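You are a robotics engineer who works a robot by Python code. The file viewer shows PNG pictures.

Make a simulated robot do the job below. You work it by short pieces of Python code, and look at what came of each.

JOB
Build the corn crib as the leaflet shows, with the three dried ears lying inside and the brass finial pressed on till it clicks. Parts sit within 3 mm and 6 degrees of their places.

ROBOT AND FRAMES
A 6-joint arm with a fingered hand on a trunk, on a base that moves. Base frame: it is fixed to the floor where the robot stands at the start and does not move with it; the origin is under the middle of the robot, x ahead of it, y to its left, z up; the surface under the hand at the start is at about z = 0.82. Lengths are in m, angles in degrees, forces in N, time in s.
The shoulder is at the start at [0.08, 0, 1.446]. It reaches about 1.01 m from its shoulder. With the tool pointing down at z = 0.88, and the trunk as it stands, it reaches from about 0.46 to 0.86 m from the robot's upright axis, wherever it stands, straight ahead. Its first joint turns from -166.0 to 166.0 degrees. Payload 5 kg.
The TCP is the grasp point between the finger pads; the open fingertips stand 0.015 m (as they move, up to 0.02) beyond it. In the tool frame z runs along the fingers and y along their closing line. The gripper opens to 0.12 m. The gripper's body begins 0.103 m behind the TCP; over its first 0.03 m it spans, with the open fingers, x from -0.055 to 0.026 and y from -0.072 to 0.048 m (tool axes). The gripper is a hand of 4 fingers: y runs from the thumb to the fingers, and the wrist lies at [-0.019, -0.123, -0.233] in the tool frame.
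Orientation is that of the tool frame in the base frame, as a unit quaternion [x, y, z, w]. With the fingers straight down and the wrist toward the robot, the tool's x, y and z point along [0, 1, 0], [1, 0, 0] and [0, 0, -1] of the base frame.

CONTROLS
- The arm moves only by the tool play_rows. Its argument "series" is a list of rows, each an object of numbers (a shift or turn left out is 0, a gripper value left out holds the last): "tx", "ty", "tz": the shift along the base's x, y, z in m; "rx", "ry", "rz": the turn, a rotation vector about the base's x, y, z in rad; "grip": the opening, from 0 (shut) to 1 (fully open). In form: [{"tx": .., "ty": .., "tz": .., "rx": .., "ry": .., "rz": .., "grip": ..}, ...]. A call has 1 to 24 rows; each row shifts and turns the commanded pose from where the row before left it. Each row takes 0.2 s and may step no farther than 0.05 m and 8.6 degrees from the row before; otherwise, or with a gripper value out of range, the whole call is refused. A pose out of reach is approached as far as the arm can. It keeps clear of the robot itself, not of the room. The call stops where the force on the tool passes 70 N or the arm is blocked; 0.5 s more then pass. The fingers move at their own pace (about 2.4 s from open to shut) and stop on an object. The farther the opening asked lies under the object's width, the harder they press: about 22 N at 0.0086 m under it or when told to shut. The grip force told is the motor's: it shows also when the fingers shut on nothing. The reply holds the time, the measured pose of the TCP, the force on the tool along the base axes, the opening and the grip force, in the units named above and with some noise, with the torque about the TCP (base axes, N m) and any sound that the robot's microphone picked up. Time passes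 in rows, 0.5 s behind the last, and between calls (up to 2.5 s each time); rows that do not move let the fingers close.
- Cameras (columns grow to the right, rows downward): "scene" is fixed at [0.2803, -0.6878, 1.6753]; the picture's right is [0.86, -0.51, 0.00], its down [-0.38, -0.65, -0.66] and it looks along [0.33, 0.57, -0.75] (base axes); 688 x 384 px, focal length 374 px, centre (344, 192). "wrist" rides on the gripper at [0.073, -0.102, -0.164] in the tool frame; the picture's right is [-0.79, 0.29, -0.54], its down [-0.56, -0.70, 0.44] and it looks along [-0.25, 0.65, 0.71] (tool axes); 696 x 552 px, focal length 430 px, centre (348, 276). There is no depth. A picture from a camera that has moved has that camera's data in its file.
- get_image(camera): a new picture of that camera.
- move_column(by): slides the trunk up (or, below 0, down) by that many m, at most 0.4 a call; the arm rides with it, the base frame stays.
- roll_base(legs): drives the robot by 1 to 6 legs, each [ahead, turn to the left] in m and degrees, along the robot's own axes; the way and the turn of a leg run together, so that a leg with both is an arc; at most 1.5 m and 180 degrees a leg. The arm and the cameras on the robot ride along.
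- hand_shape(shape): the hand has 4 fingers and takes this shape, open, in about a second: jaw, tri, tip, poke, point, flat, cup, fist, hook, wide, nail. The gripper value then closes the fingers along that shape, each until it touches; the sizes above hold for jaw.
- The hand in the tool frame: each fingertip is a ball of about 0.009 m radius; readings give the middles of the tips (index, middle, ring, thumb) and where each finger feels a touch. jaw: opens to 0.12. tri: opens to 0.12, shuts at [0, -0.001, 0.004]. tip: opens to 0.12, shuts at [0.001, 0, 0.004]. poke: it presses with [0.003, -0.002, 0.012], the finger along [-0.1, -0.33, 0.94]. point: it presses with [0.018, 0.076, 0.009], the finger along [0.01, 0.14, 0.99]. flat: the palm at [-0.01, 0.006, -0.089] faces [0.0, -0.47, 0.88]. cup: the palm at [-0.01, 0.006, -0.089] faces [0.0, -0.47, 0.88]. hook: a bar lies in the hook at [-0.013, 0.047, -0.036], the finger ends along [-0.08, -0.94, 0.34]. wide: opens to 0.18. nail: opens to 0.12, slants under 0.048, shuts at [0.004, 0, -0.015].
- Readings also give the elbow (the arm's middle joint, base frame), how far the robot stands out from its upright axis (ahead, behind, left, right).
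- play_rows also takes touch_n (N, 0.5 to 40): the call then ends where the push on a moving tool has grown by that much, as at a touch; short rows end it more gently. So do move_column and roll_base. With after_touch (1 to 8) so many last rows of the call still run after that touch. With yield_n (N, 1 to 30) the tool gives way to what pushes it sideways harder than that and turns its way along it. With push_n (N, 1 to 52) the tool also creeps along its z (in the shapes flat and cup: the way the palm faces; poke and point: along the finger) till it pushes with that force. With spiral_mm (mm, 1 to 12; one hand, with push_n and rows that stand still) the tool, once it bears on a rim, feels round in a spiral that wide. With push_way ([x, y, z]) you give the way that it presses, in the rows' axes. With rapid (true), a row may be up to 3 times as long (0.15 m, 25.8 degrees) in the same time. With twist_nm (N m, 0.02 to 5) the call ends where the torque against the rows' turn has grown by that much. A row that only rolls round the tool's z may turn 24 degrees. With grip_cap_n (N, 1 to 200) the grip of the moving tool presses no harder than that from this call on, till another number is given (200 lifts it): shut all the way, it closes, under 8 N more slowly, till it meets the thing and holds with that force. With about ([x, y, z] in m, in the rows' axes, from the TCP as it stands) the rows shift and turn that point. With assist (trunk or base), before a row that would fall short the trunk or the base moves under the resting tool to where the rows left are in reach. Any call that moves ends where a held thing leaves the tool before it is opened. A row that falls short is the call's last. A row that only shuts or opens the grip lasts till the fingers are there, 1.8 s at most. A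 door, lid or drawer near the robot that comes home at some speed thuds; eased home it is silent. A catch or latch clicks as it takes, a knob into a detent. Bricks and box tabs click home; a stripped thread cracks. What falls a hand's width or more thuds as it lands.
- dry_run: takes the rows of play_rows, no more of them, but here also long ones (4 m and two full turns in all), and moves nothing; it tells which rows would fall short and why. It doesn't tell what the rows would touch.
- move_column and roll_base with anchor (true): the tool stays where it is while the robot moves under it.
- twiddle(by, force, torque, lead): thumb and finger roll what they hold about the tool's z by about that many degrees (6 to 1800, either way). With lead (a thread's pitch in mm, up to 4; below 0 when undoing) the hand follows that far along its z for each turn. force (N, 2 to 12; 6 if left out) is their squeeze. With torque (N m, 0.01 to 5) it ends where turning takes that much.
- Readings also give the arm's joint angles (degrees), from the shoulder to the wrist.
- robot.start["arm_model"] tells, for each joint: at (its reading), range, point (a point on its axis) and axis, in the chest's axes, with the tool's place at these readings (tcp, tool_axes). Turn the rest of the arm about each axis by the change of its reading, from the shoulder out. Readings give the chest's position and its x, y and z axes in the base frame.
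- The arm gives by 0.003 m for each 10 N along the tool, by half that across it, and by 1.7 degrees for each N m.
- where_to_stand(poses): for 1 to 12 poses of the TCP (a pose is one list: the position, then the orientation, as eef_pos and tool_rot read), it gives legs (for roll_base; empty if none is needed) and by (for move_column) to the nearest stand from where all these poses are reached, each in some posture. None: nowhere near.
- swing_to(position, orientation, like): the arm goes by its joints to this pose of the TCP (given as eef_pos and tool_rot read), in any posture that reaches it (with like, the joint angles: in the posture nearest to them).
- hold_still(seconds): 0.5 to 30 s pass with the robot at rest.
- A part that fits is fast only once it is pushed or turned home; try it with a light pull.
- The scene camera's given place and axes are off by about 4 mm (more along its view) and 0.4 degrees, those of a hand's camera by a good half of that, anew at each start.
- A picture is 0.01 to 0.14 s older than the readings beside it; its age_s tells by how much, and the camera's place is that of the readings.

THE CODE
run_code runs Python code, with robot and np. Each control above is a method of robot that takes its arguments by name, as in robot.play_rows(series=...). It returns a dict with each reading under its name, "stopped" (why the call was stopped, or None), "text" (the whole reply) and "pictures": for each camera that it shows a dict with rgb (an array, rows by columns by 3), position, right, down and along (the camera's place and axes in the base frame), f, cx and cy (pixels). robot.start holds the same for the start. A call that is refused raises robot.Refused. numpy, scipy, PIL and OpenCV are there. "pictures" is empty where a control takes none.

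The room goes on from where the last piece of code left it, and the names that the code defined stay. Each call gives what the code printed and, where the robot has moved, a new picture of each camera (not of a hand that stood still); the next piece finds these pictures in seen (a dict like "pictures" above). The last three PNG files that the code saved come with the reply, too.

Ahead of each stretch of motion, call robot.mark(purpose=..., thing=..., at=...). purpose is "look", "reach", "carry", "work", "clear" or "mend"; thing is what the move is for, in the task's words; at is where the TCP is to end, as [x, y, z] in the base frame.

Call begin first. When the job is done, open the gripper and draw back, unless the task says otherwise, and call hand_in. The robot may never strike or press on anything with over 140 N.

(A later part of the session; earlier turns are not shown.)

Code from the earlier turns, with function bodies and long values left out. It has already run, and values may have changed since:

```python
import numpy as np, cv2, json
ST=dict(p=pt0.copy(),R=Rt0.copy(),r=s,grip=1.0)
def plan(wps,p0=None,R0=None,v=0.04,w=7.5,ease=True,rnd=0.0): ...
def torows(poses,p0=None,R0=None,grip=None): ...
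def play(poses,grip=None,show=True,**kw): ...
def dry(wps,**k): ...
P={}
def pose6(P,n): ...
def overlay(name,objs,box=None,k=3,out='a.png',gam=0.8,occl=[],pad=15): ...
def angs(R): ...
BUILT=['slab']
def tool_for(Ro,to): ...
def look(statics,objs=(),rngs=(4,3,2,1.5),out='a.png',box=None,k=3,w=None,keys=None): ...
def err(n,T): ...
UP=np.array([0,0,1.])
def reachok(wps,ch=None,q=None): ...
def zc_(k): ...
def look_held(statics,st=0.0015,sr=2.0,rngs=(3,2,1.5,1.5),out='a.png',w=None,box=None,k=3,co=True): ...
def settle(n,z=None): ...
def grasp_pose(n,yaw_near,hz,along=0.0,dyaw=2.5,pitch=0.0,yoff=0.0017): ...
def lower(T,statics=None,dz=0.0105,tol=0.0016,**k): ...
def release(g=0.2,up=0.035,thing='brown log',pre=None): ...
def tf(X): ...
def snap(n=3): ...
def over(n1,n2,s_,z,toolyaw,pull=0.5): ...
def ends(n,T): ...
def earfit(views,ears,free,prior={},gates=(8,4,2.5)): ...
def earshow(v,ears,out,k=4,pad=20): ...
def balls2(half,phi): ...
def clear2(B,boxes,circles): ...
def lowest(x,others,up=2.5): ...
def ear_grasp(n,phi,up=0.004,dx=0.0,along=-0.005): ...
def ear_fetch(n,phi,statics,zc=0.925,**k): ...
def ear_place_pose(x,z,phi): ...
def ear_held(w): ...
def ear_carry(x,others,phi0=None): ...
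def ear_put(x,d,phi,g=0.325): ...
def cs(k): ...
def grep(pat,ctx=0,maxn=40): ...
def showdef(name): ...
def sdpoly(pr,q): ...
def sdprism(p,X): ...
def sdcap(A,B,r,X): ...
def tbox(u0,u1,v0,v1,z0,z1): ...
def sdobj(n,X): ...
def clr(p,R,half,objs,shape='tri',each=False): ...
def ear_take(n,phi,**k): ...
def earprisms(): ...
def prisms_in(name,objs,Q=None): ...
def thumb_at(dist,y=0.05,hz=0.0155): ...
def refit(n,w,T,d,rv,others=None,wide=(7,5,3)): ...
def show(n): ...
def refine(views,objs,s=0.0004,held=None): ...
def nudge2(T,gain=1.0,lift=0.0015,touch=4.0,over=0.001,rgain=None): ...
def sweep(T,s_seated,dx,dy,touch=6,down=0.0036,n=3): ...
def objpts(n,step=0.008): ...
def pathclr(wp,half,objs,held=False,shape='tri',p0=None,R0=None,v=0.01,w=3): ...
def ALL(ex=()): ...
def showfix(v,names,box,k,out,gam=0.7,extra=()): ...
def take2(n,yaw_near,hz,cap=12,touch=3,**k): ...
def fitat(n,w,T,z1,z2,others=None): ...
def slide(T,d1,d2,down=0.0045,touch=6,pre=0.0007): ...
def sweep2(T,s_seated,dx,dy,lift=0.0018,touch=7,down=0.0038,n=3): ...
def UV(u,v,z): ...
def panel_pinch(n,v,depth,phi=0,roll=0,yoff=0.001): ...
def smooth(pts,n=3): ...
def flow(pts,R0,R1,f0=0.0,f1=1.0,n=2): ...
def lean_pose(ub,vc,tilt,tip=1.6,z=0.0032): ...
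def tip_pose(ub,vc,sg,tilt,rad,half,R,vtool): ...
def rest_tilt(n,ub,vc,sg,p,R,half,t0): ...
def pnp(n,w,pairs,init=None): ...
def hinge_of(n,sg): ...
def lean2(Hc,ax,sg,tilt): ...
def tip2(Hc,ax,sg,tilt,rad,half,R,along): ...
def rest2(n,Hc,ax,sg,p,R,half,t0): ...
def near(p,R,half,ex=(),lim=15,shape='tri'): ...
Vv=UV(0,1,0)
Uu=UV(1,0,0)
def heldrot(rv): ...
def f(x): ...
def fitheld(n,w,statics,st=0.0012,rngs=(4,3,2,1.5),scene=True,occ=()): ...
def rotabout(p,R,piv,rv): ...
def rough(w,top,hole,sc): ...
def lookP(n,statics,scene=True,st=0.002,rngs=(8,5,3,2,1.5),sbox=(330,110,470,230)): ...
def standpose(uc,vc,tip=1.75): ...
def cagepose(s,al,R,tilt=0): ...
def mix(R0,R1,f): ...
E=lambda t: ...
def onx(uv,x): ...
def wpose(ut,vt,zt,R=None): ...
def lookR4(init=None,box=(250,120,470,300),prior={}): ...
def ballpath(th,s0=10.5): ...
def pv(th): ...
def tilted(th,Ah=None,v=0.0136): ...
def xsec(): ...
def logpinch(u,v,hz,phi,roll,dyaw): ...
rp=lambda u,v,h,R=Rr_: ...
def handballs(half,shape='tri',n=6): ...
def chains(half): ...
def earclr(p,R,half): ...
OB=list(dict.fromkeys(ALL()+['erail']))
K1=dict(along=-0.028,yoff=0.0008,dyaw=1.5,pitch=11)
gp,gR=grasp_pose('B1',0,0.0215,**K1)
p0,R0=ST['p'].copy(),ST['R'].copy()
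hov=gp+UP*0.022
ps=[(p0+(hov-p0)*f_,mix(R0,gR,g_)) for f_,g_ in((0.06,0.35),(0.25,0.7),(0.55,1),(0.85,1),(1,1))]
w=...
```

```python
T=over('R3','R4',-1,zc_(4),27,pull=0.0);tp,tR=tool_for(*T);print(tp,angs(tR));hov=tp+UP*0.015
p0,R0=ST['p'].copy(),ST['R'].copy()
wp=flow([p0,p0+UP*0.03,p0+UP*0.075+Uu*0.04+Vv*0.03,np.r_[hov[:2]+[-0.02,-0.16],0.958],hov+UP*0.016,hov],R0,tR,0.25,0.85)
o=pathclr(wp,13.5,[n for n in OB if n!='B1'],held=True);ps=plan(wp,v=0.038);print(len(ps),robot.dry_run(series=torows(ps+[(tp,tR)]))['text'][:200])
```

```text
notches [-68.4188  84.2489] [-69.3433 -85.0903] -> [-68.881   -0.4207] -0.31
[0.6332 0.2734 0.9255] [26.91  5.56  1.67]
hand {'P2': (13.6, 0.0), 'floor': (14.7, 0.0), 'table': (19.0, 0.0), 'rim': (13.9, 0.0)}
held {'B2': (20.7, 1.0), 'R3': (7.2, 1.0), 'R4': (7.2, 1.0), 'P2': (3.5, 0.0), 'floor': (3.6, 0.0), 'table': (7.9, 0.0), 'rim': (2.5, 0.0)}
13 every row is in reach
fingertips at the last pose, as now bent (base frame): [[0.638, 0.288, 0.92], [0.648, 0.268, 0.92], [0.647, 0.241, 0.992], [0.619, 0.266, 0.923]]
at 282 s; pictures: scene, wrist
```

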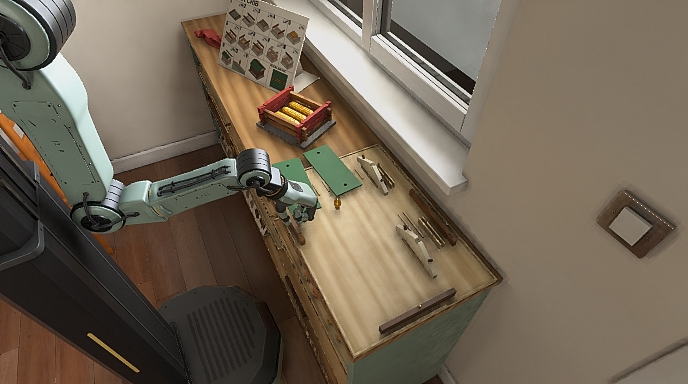

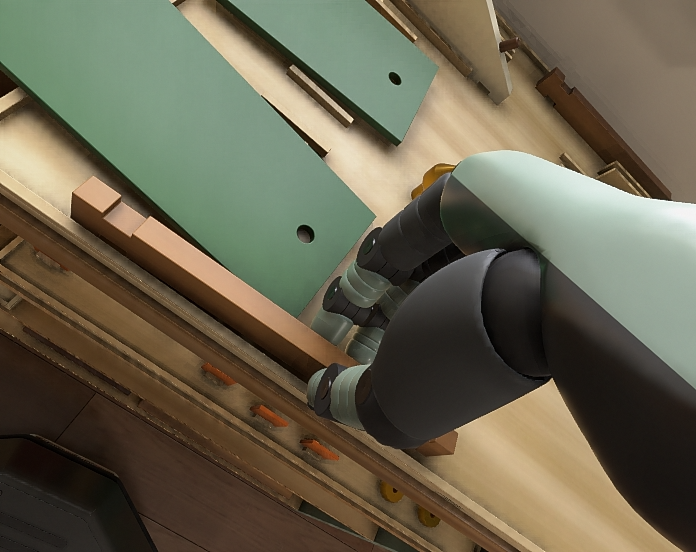

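```python
hov=tp+UP*0.020
wp=flow([p0,p0+UP*0.03,p0+UP*0.075+Uu*0.04+Vv*0.03,np.r_[hov[:2]+[-0.02,-0.17],0.963],hov+UP*0.014,hov],R0,tR,0.25,0.85)
robot.mark(purpose='carry',thing='brown log',at=tp.tolist());r=play(plan(wp,v=0.036))
w=look_held(BUILT,sr=4,rngs=(5,3,2,1.5),box=(0,60,620,552),k=2.2);err('B1',T)
refine({w:BUILT,'W121':BUILT},['R3','R4','B2','B3'],held={w:['B1']})
```

```text
t=285.7 p=[0.6318, 0.2722, 0.9469] F=[-1.1, 1.1, -0.4] T=[0.02, -0.03, -0.02] w=0.0065 gf=11.8 q=[-26.8, 13.9, 0.0, 105.0, 1.4, -87.6, 0.9] stop=None | touch: [[0.011, 0.0061, 0.0054], [-0.0113, 0.0075, 0.0053], -, [-0.0002, -0.0065, 0.0028]] ; joints allow a turn about the tool's z of: [80.0, -100.0]
W125 [0.6318 0.2729 0.9471] [26.82  5.73  1.69]
coarse (np.float64(-3.0), np.float64(0.0), -0.001, 0) 7.8
in hand [28.161   2.0515 23.6376] [ 179.98    1.38 -174.36]
W125.tx=-0.75±0.31; W125.ty=1.42±0.23; W125.tz=1.70±0.11; W125.rx=0.10±0.04; W125.ry=-0.06±0.06; W125.rz=0.08±0.03; B1.x=617.66±0.10; B1.y=297.58±0.17; B1.z=922.46±0.28; B1.yaw=-62.80±0.11; B1.pitch=0.75±0.25; B1.roll=-4.32±0.24
W125/slab:214,0.50  W125/B4:41,0.34  W125/B5:93,0.22  W125/R1:106,0.32  W125/R2:36,0.33  W125/B3:107,0.48  W125/B2:91,0.85  W125/R3:213,0.45  W125/R4:37,0.45  W125/B1:221,0.12
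in hand [27.849   0.875  23.2913] [ 179.57    1.11 -178.67]
B1 off target (slab axes) mm [-4.24 -1.3  19.94] deg [0.65 4.34 3.32]
R3 [68.07 84.   50.74] [-68.    84.68  50.74]
R4 [ 66.9  -86.34  50.74] [-69.17 -84.99  50.74]
B2 [-68.1   85.05  37.22] [-68.64 -84.99  37.22]
B3 [67.61 84.31 37.22] [ 66.88 -85.73  37.22]
at 286 s; pictures: scene, wrist, a.png
```

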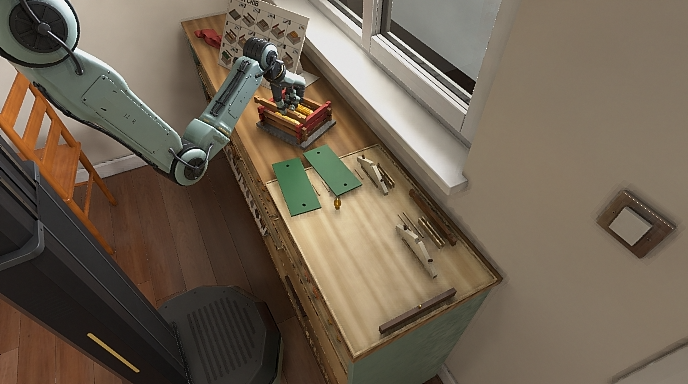

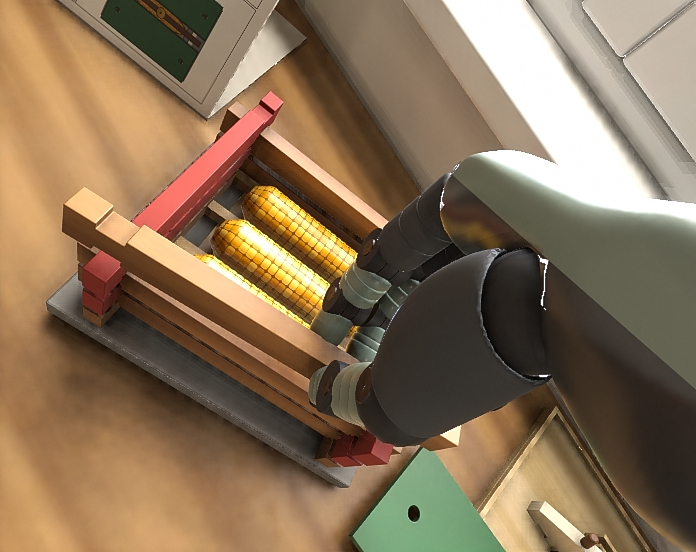

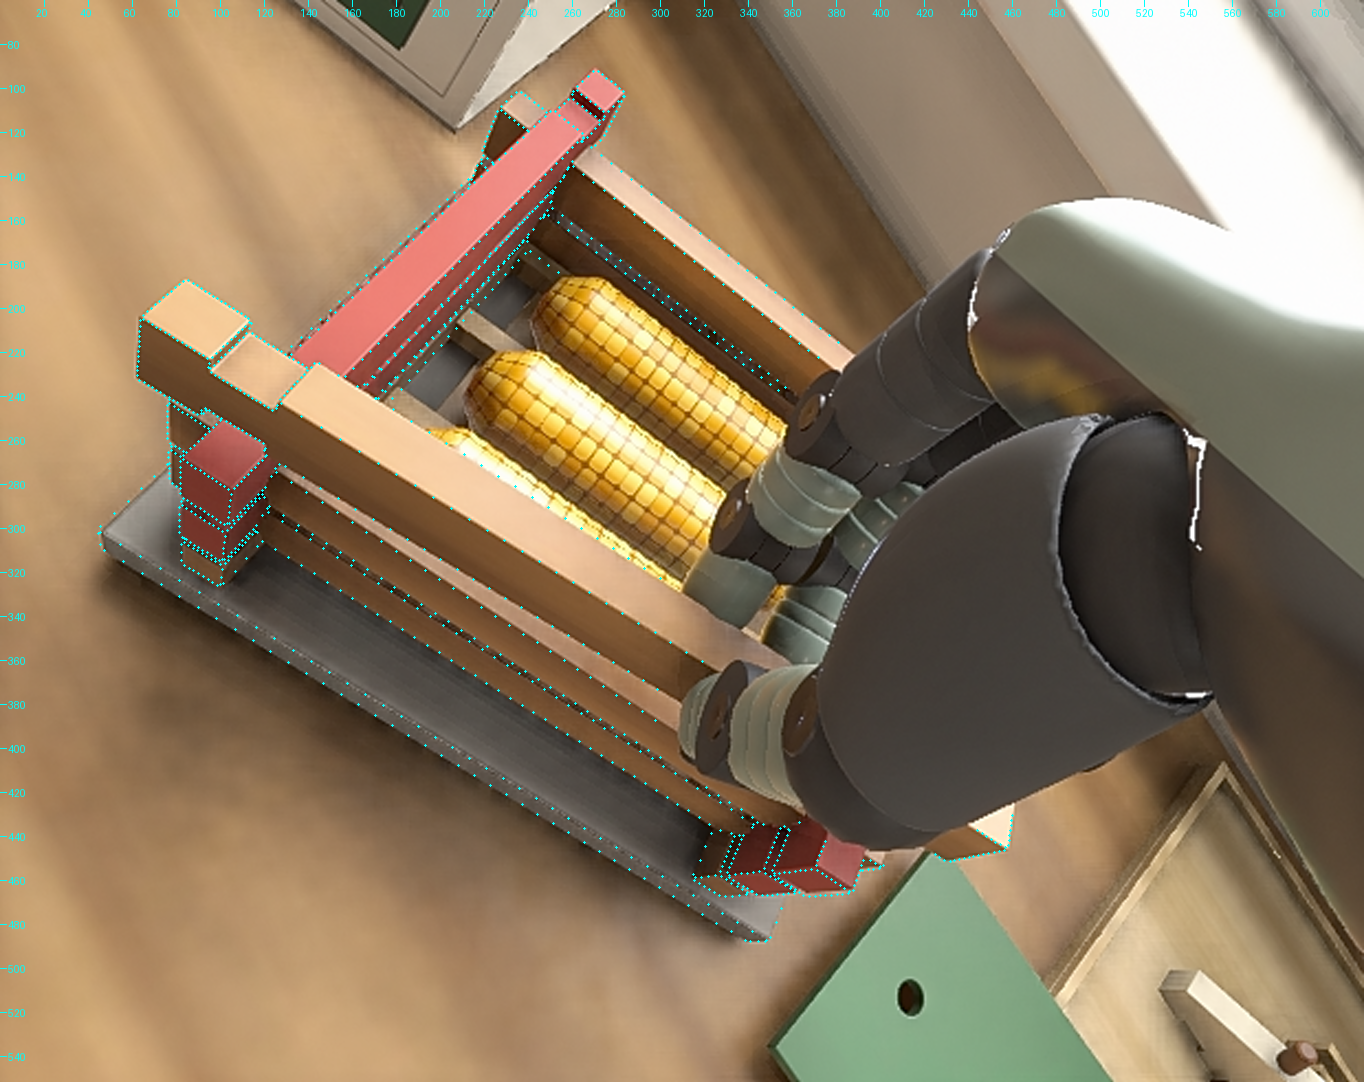

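```python
T=over('R3','R4',-1,zc_(4),27,pull=0.0);w=look_held(BUILT,w=w,co=False,out=None)
w=lower(T,dz=0.0095,tol=0.0009);e=ends('B1',T)
```

```text
notches [-67.9997  84.684 ] [-69.1655 -84.9907] -> [-68.5826  -0.1534] -0.39
W125.tx=-0.89±0.28; W125.ty=0.88±0.21; W125.tz=1.21±0.10; W125.rx=0.05±0.04; W125.ry=-0.02±0.05; W125.rz=0.08±0.03; B1.x=617.50±0.09; B1.y=297.78±0.16; B1.z=923.04±0.27; B1.yaw=-62.83±0.11; B1.pitch=0.74±0.25; B1.roll=-4.34±0.23
W125/slab:215,0.36  W125/B4:39,0.20  W125/B5:93,0.08  W125/R1:108,0.15  W125/R2:36,0.25  W125/B3:109,0.30  W125/B2:89,0.26  W125/R3:211,0.23  W125/R4:36,0.29  W125/B1:222,0.12
in hand [27.8257  0.845  23.2401] [ 179.55    1.07 -178.67]
t=286.5 p=[0.6322, 0.2736, 0.9361] F=[0.4, 0.5, -0.7] T=[-0.02, 0.01, 0.02] w=0.0063 gf=11.4 q=[-28.2, 10.5, 0.0, 106.2, -2.0, -81.2, 4.6] stop=None | touch: [[0.0116, 0.0056, 0.005], [-0.0114, 0.0062, 0.0054], -, [-0.0002, -0.0056, 0.003]] ; joints allow a turn about the tool's z of: [80.0, -110.0]
W126 [0.632  0.2746 0.9361] [23.56  1.42  0.96]
coarse (np.float64(1.0), np.float64(-1.0), 0.001, 0) 9.05
in hand [28.4755  1.3247 23.7228] [-179.45    2.07 -178.68]
W126.tx=-0.91±0.24; W126.ty=1.12±0.17; W126.tz=1.40±0.09; W126.rx=0.03±0.03; W126.ry=0.00±0.05; W126.rz=-0.03±0.03; B1.x=621.15±0.10; B1.y=300.51±0.16; B1.z=911.14±0.25; B1.yaw=-66.45±0.13; B1.pitch=-0.32±0.24; B1.roll=0.37±0.23
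W126/slab:223,0.40  W126/B4:43,0.23  W126/B5:102,0.14  W126/R1:110,0.20  W126/R2:43,0.28  W126/B3:112,0.26  W126/B2:109,0.36  W126/R3:241,0.21  W126/R4:42,0.52  W126/B1:225,0.11
in hand [27.8938  1.0553 23.4638] [-179.93    1.26 -178.23]
B1 off target (slab axes) mm [-0.16 -0.32  8.63] deg [-0.32 -0.37 -0.28]
t=288.1 p=[0.633, 0.2735, 0.9272] F=[0.4, -0.4, 0.4] T=[-0.02, -0.02, 0.0] w=0.0061 gf=12.2 q=[-28.3, 10.3, 0.0, 105.1, -2.0, -80.0, 4.7] stop=stopped in row 5: the force on the tool changed by as much as was asked; the commanded pose now lies on the row's line, as far along as the tool got | touch: [[0.0106, 0.006, 0.0052], [-0.0112, 0.0061, 0.0043], -, [0.0003, -0.0058, 0.0029]] ; joints allow a turn about the tool's z of: [90.0, -110.0] ; stopped in row 5: the force on the tool changed by as much as was asked; the commanded pose now lies on the row's line, as far along as the tool got
W127 [0.633  0.2749 0.9279] [23.7   1.29  0.9 ]
coarse (np.float64(0.0), np.float64(1.0), 0, 0) 9.13
in hand [28.2205  1.0553 22.9741] [-179.93    0.26 -178.23]
W127.tx=-0.04±0.25; W127.ty=0.13±0.17; W127.tz=0.94±0.08; W127.rx=0.02±0.03; W127.ry=-0.22±0.05; W127.rz=0.13±0.03; B1.x=621.64±0.10; B1.y=301.70±0.16; B1.z=904.59±0.25; B1.yaw=-66.30±0.13; B1.pitch=1.13±0.23; B1.roll=-0.14±0.25
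W127/slab:219,0.45  W127/B4:40,0.17  W127/B5:103,0.13  W127/R1:113,0.23  W127/R2:48,0.31  W127/B3:115,0.23  W127/B2:99,0.38  W127/R3:241,0.30  W127/R4:37,0.54  W127/B1:228,0.16
in hand [28.1758  0.6551 22.6551] [ 179.99    0.02 -178.77]
B1 off target (slab axes) mm [0.78 0.57 2.07] deg [ 1.13  0.13 -0.13]
ends [0.6 0.6 0.4] [1.  0.5 3.7]
at 288 s; pictures: scene, wrist, b.png, a.png
```

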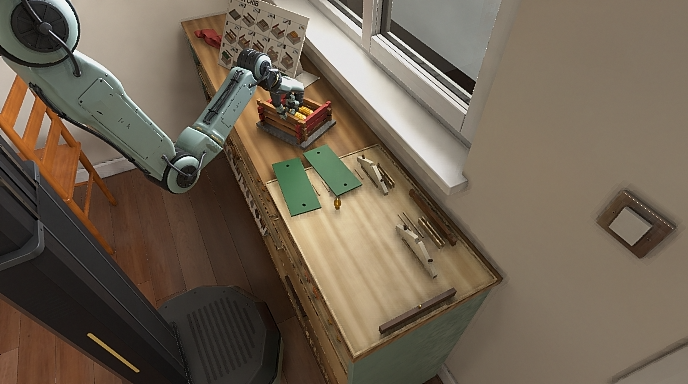

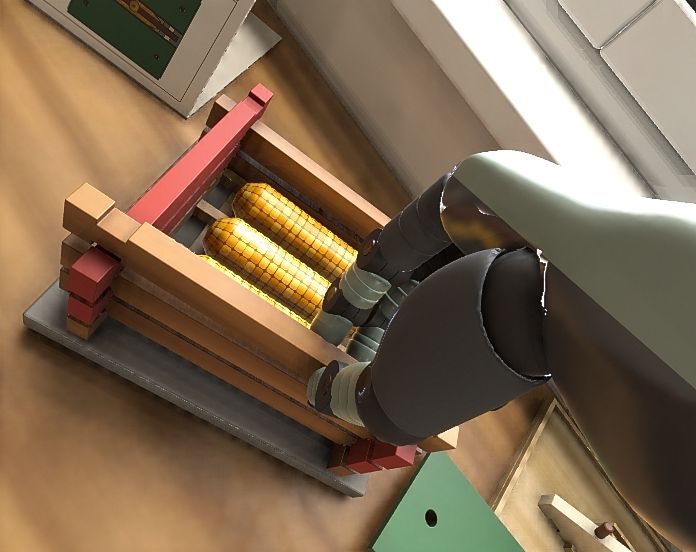

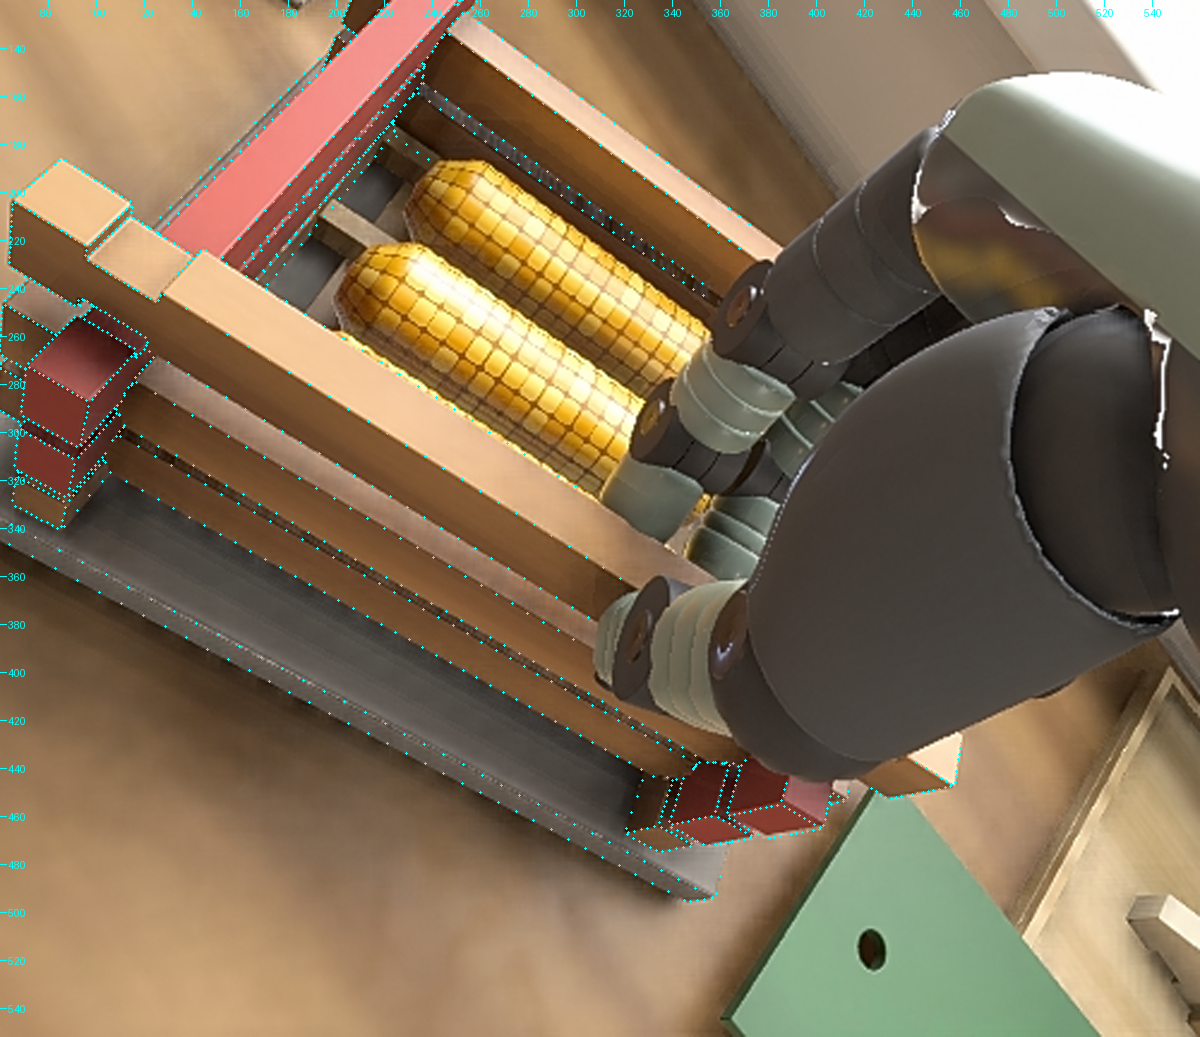

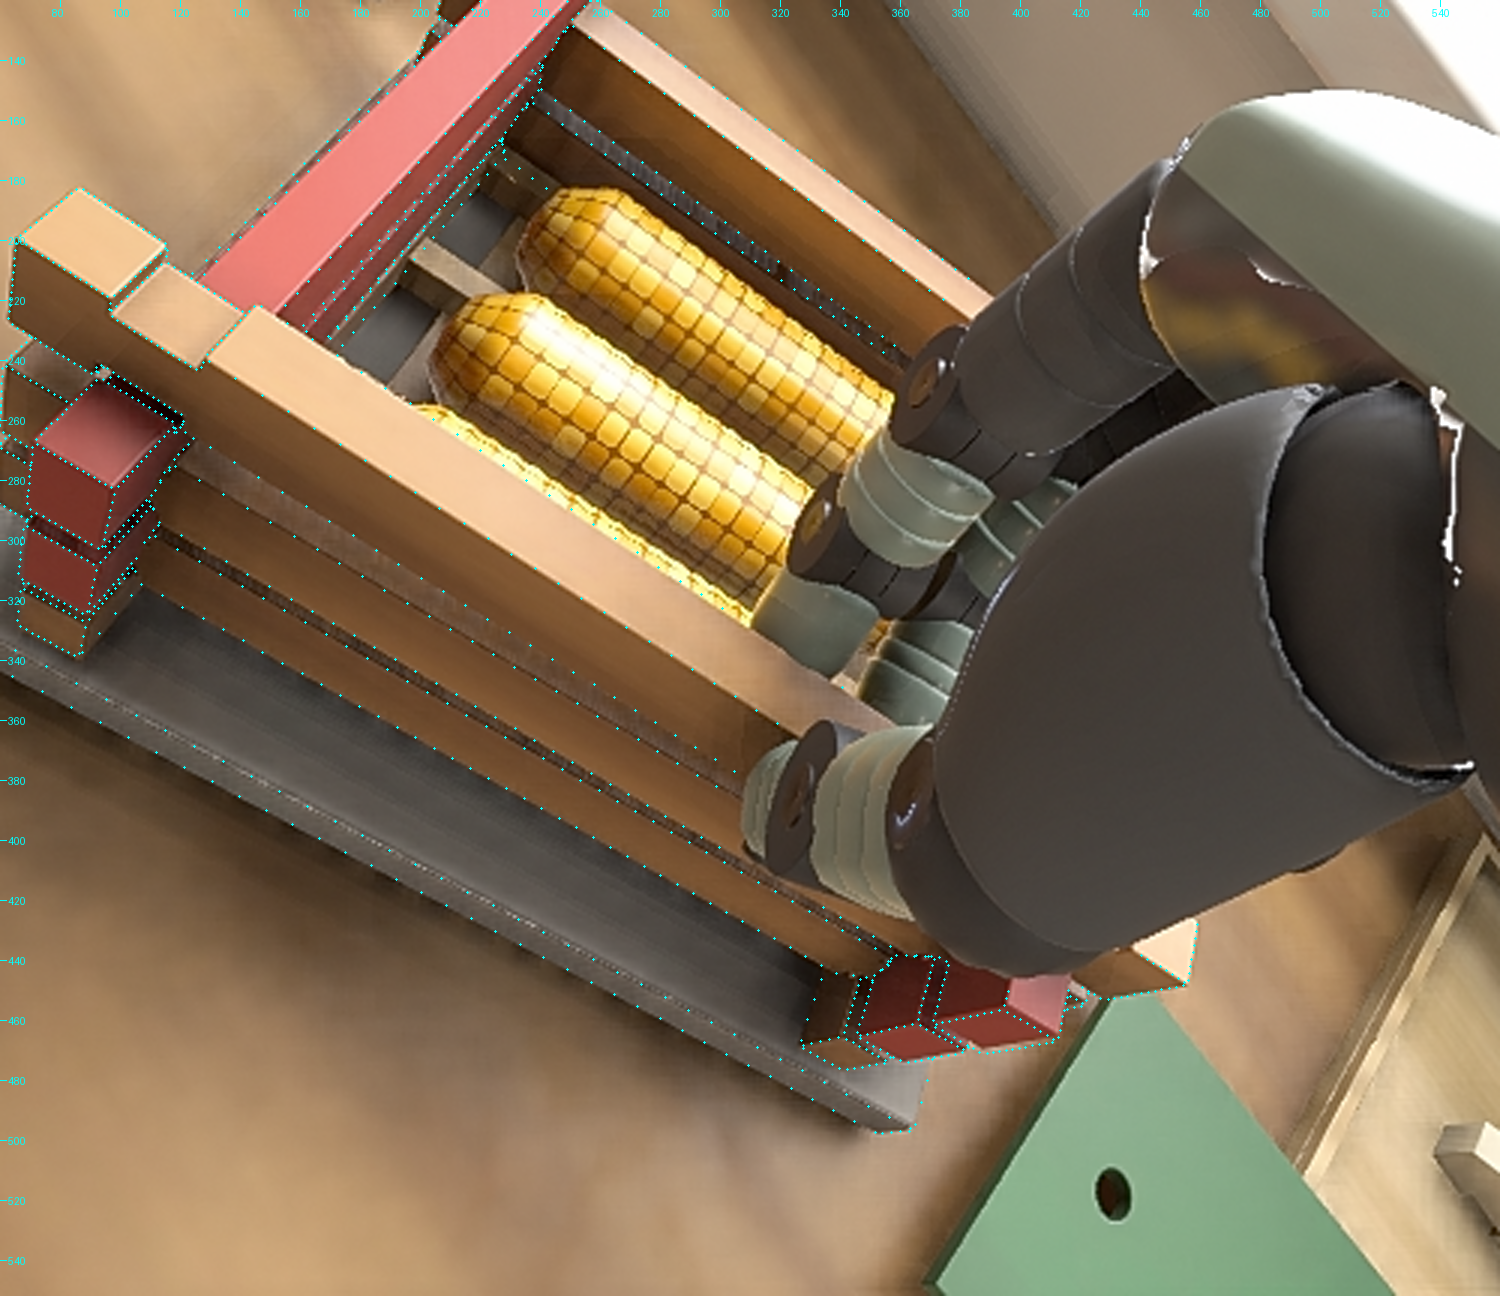

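```python
r=sweep(T,1,-0.0022,-0.0006);w=look_held(BUILT,box=(20,150,480,520),k=3);err('B1',T);e=ends('B1',T)
```

```text
t=289.6 p=[0.6314, 0.2745, 0.927] F=[0.7, 0.3, 0.3] T=[0.01, 0.02, -0.01] w=0.0061 gf=11.8 q=[-28.6, 10.1, 0.0, 105.2, -2.6, -79.7, 3.8] stop=None | touch: [[0.0112, 0.0062, 0.0049], [-0.0098, 0.0059, 0.0038], -, [-0.0005, -0.0057, 0.0026]] ; joints allow a turn about the tool's z of: [90.0, -110.0]
W128 [0.6316 0.2751 0.9271] [24.3   1.19 -0.19]
coarse (np.float64(-0.5), np.float64(1.0), -0.001, 0) 8.57
in hand [27.493   0.4065 22.1606] [ 179.49   -0.98 -178.77]
W128.tx=0.95±0.23; W128.ty=0.55±0.16; W128.tz=1.59±0.08; W128.rx=-0.01±0.03; W128.ry=-0.28±0.05; W128.rz=0.09±0.02; B1.x=621.02±0.10; B1.y=300.40±0.15; B1.z=903.05±0.25; B1.yaw=-65.87±0.12; B1.pitch=0.05±0.22; B1.roll=0.04±0.25
W128/slab:229,0.32  W128/B4:39,0.16  W128/B5:103,0.14  W128/R1:120,0.23  W128/R2:47,0.27  W128/B3:115,0.29  W128/B2:96,0.15  W128/R3:241,0.29  W128/R4:38,0.53  W128/B1:212,0.14
in hand [28.0248  0.7799 22.6255] [-179.78    0.   -178.62]
B1 off target (slab axes) mm [-0.32 -0.37  0.53] deg [ 0.05 -0.04  0.3 ]
ends [ 0.1 -0.4  0.5] [-0.8 -0.4  0.6]
at 290 s; pictures: scene, wrist, a.png
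```

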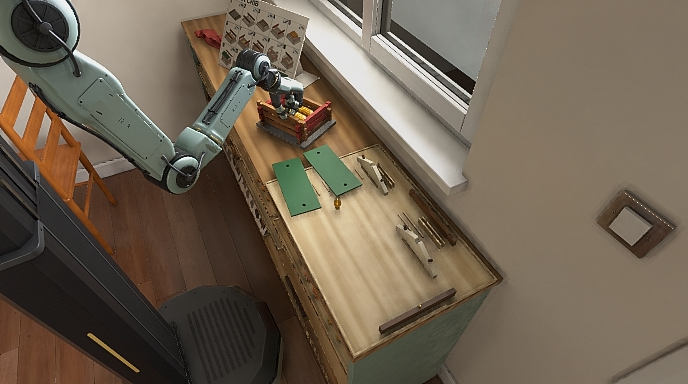

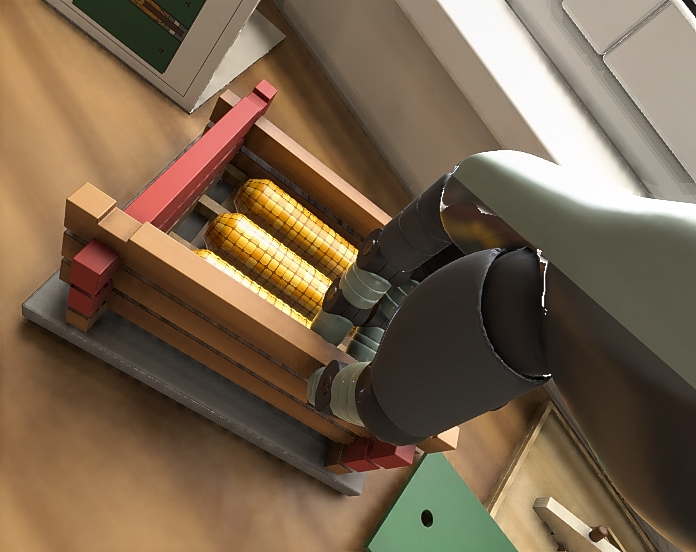

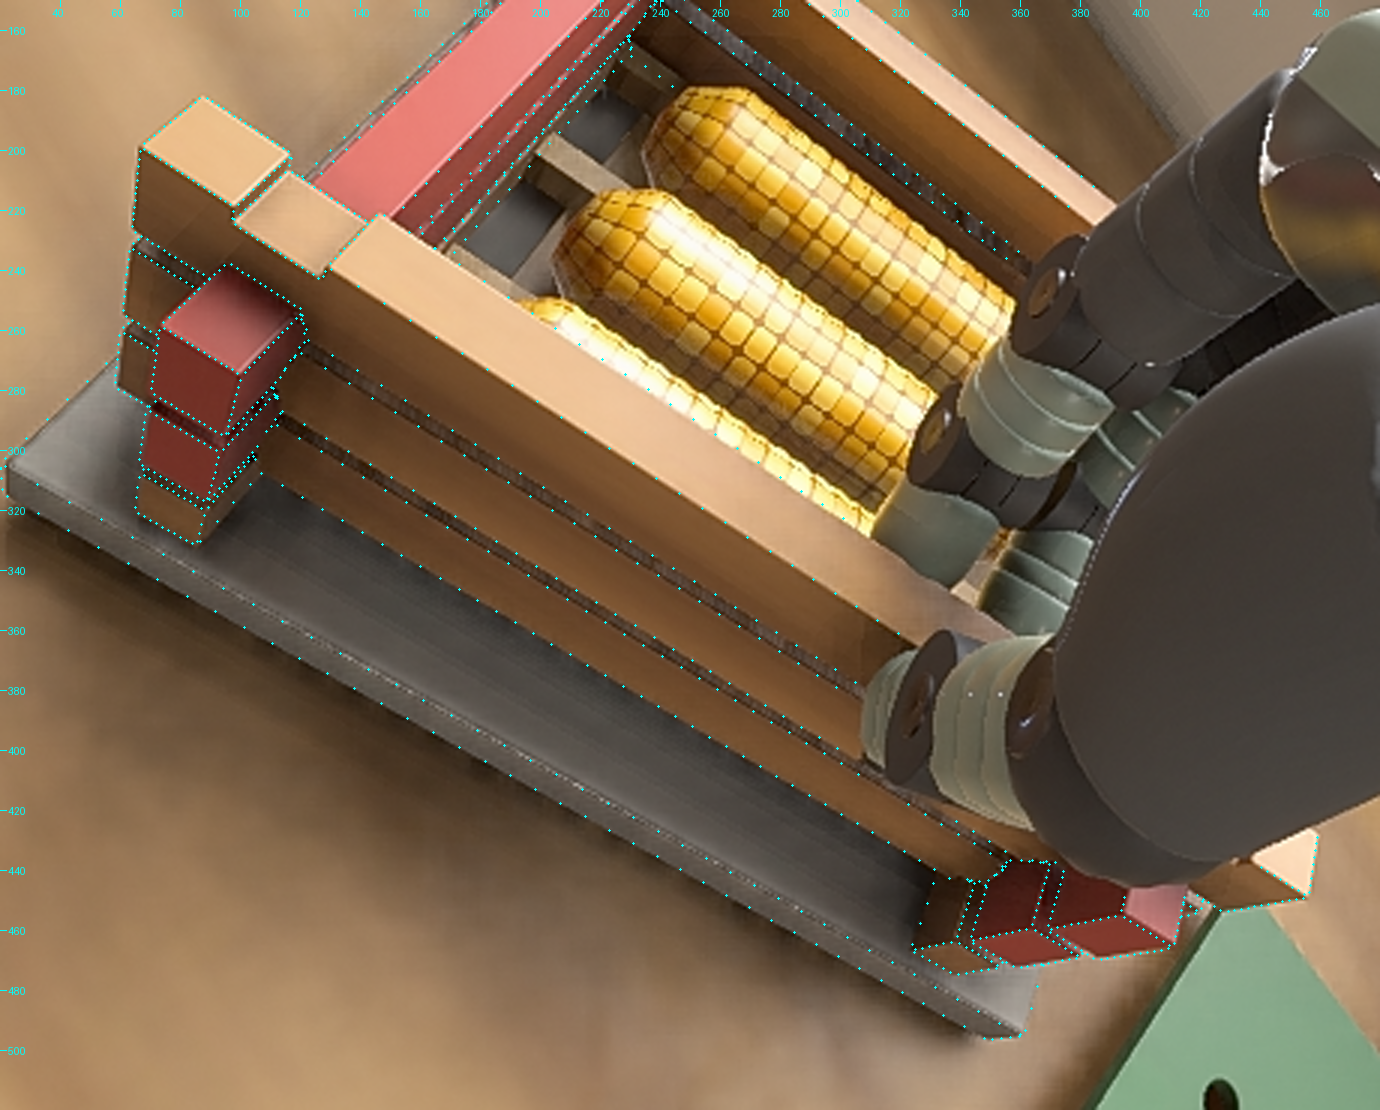

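```python
r=release(g=0.17,up=0.03,thing='brown log');w=snap()
refit('B1',w,T,(-0.3,-0.3,0),(0,0,0.3));settle('B1',P['slab.z']+zc_(4))
refine({w:BUILT,'W128':[b for b in BUILT if b!='B1']},['B1','R3','R4','B3'],held={'W128':['B1']})
overlay(w,BUILT,box=(20,100,520,552),k=2.6)
b6=tf(pose6(P,'B6')[1]);print(b6,P['B6.yaw'])
OBs=['G2','hold2','sill','floor','frim','wall','B6'];res=[]
for v in(-0.225,-0.24,-0.255,-0.27):
  for phi in(-4,0,4,8):
    for roll in(0,10,20):
      for hz in(0.016,0.019,0.022):
       for du in(0,0.0015):
        gp,gR=logpinch(b6[0]+du,v,hz,phi,roll,0)
        o=clr(gp,gR,18,OBs,each=True);o2=clr(gp+UP*0.024,gR,18,['sill'],each=True)
        m=min(o['hold2']+1,o['sill']-2,o['wall']-1,o['frim']+1.5,o['floor'],o['B6']+1,o2['sill']-2,o['G2']-2);res.append((round(m,1),v,phi,roll,hz,du,{k:x for k,x in o.items() if x<8},o2['sill']))
res.sort(key=lambda x:-x[0])
for x in res[:14]: print(x)
```

```text
t=292.1 p=[0.6324, 0.2737, 0.9576] F=[-0.5, -0.2, 0.2] T=[-0.02, 0.02, 0.0] w=0.0215 gf=0.1 q=[-28.6, 11.7, 0.0, 108.5, -2.6, -84.6, 3.6] stop=None | joints allow a turn about the tool's z of: [80.0, -100.0]
W129 [0.6324 0.2746 0.9574] [24.28  1.21 -0.23]
W129.tx=0.43±0.29; W129.ty=0.45±0.20; W129.tz=1.19±0.10; W129.rx=0.02±0.04; W129.ry=-0.34±0.05; W129.rz=0.06±0.03; B1.x=621.77±0.45; B1.y=301.30±0.56; B1.z=900.25±1.38; B1.yaw=-65.36±0.30; B1.pitch=1.17±0.63; B1.roll=-1.31±0.31
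W129/slab:232,0.35  W129/B4:41,0.10  W129/B5:97,0.18  W129/R1:111,0.26  W129/R2:38,0.17  W129/B3:110,0.34  W129/B2:88,0.17  W129/R3:232,0.26  W129/R4:36,0.62  W129/B1:186,0.09
B1 off target (slab axes) mm [ 0.73  0.15 -2.27] deg [1.17 1.31 0.82]
ends [ 1.9  0.2 -4. ] [-0.5  0.1 -0.5]
B1 [-68.48  84.8   64.26] [-68.38 -85.24  64.26]
R3 [67.91 84.07 50.74] [-68.16  85.01  50.74]
R4 [ 67.43 -86.4   50.74] [-68.64 -85.37  50.74]
B3 [67.92 84.17 37.22] [ 67.22 -85.87  37.22]
[ 0.8434 -0.2083  0.8283] -93.1794489178803
(2.3, -0.255, 0, 10, 0.022, 0, {'hold2': 1.3, 'frim': 5.2, 'wall': 4.4, 'B6': 2.3}, 8.0)
(2.3, -0.27, 0, 0, 0.022, 0, {'hold2': 1.3, 'sill': 5.3, 'frim': 7.1, 'wall': 4.4, 'B6': 2.2}, 5.8)
(2.3, -0.27, 0, 10, 0.022, 0, {'hold2': 1.3, 'frim': 5.2, 'wall': 4.4, 'B6': 2.2}, 22.6)
(2.2, -0.24, 0, 20, 0.022, 0, {'hold2': 1.2, 'floor': 7.2, 'frim': 3.4, 'wall': 4.4, 'B6': 2.3}, 6.1)
(2.2, -0.255, 0, 20, 0.022, 0, {'hold2': 1.2, 'floor': 7.2, 'frim': 3.4, 'wall': 4.4, 'B6': 2.3}, 20.2)
(2.2, -0.27, 0, 20, 0.022, 0, {'hold2': 1.2, 'floor': 7.2, 'frim': 3.4, 'wall': 4.4, 'B6': 2.2}, 34.4)
(1.8, -0.24, 0, 20, 0.022, 0.0015, {'hold2': 2.4, 'floor': 7.2, 'frim': 2.9, 'wall': 2.9, 'B6': 0.8}, 6.1)
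(1.8, -0.255, 0, 10, 0.019, 0.0015, {'hold2': 1.1, 'floor': 6.2, 'frim': 1.9, 'wall': 2.9, 'B6': 0.8}, 8.1)
(1.8, -0.255, 0, 10, 0.022, 0.0015, {'hold2': 2.5, 'frim': 4.7, 'wall': 2.9, 'B6': 0.8}, 8.0)
(1.8, -0.255, 0, 20, 0.022, 0.0015, {'hold2': 2.4, 'floor': 7.2, 'frim': 2.9, 'wall': 2.9, 'B6': 0.8}, 20.2)
(1.7, -0.27, 0, 0, 0.019, 0.0015, {'hold2': 1.1, 'sill': 5.2, 'floor': 7.1, 'frim': 3.8, 'wall': 2.9, 'B6': 0.7}, 5.8)
(1.7, -0.27, 0, 0, 0.022, 0.0015, {'hold2': 2.5, 'sill': 5.2, 'frim': 6.7, 'wall': 2.9, 'B6': 0.7}, 5.8)
(1.7, -0.27, 0, 10, 0.019, 0.0015, {'hold2': 1.1, 'floor': 6.2, 'frim': 1.9, 'wall': 2.9, 'B6': 0.7}, 23.1)
(1.7, -0.27, 0, 10, 0.022, 0.0015, {'hold2': 2.5, 'frim': 4.7, 'wall': 2.9, 'B6': 0.7}, 22.6)
at 292 s; pictures: scene, wrist, a.png
```

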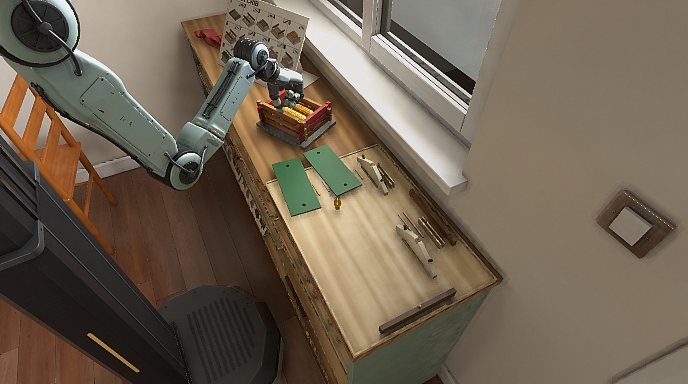

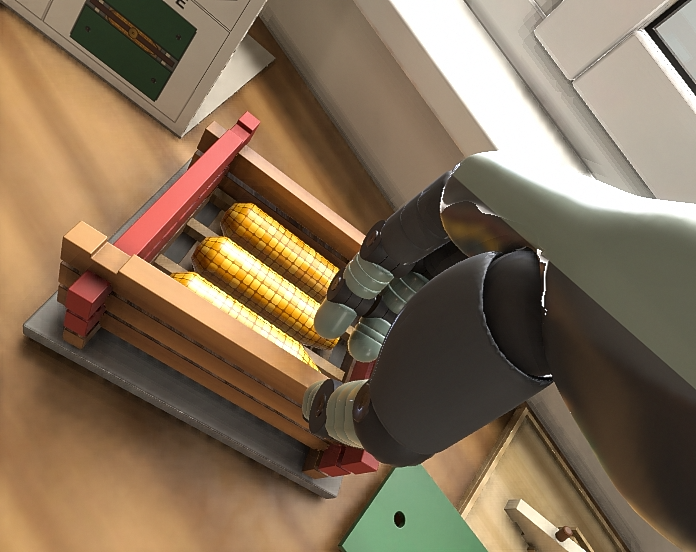

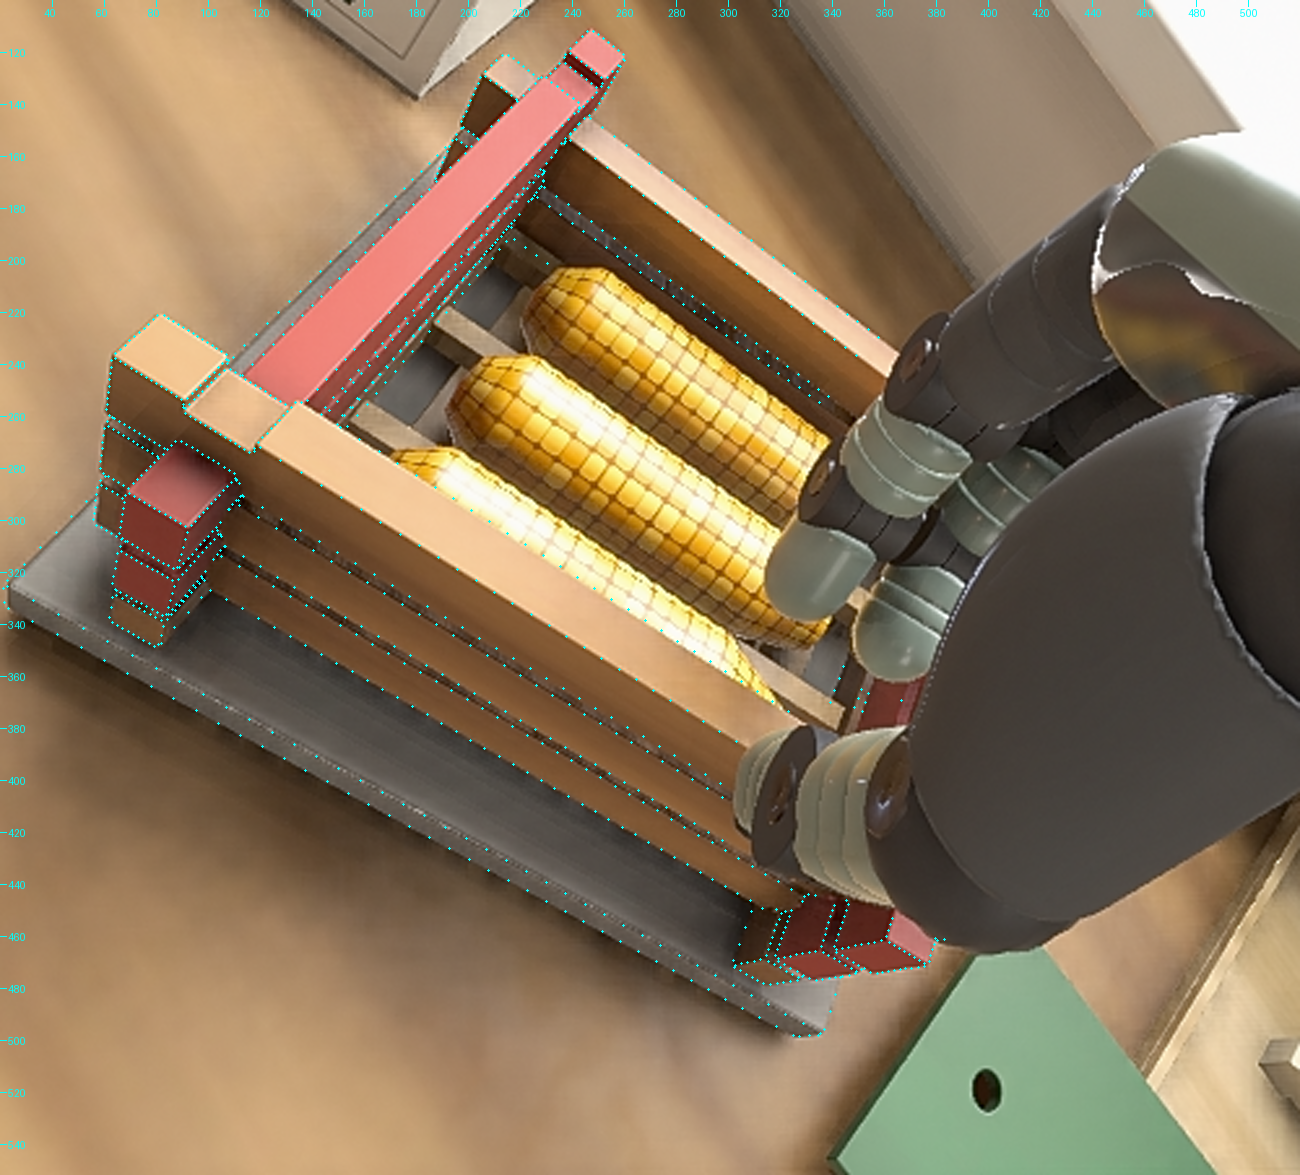

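```python
OB=list(dict.fromkeys(ALL()+['erail']))
gp,gR=logpinch(b6[0]+0.0008,-0.257,0.0187,0,10,0.5);print(near(gp,gR,16.8,[],9))
hov=gp+UP*0.017-Vv*0.003;p0,R0=ST['p'].copy(),ST['R'].copy()
wp=flow([p0,p0+[0.01,-0.10,0.006],UV(0.72,-0.20,0.945),UV(0.79,-0.272,0.912),UV(0.838,-0.268,0.880),hov],R0,gR,0.03,0.7)
o=pathclr(wp,18,OB);reachok(wp+[(gp,gR)]);ps=plan(wp,v=0.04);print(len(ps),robot.dry_run(series=torows(ps+[(gp,gR)]))['text'][:100])
if min(v[0] for v in o.values())>3:
    robot.mark(purpose='reach',thing='last brown log',at=gp.tolist())
    ps=plan(wp[:-3],v=0.04,ease=True);r=play(ps,grip=0.135)
    w=look(['G1','G2'],['B6'],box=(0,0,696,552),k=2);print(tf(pose6(P,'B6')[1]),r['fingertips'],tf(ST['p']))
    showfix(w,['sill','hold2','frim'],(0,0,696,552),2,'b.png')
```

```text
{'B6': 0.3, 'floor': 5.9, 'rim': 4.4, 'wall': 4.2, 'hold2': 1.3, 'frim': 2.4}
hand {'B1': (19.2, 0.0), 'B6': (6.7, 1.0), 'G2': (24.7, 0.88), 'floor': (22.9, 1.0), 'rim': (19.2, 1.0), 'sill': (12.7, 0.88), 'wall': (3.5, 1.0), 'hold2': (8.3, 1.0), 'frim': (18.3, 1.0)}
ik err 0.0022 qmin [-22.   7.  12.   1. -86. -49.] qmax [ 36.  55. 115.  38. -44.  -0.] end [ 33.  55.  12.  38. -44. -49.]
19 would fall short: row 20 (row 20: the arm is stretched; short by 0.003 m and 0.0 degrees; the last p
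t=296.3 p=[0.8139, -0.3108, 0.8859] F=[1.1, -0.1, 0.5] T=[0.02, -0.04, 0.04] w=0.0141 gf=0.0 q=[34.2, 45.6, 0.0, 37.9, 30.8, -58.6, -39.3] stop=None | joints allow a turn about the tool's z of: [80.0, -10.0]
W130 [ 0.8145 -0.3102  0.8856] [-2.1   0.07  9.94]
W130.tx=-0.28±0.46; W130.ty=-0.23±0.42; W130.tz=0.01±0.52; W130.rx=0.14±0.12; W130.ry=0.02±0.11; W130.rz=0.06±0.10; B6.x=831.85±0.32; B6.y=-251.77±0.32; B6.yaw=-93.24±0.13
W130/G2:87,0.16  W130/B6:206,0.14
[ 0.8438 -0.2083  0.8283] [[0.0111, 0.0172, 0.0051], [-0.0116, 0.0163, 0.0055], [-0.0335, -0.0082, -0.0654], [-0.0005, -0.0187, 0.0041]] [ 0.83   -0.267   0.8858]
at 296 s; pictures: scene, wrist, a.png, b.png
```

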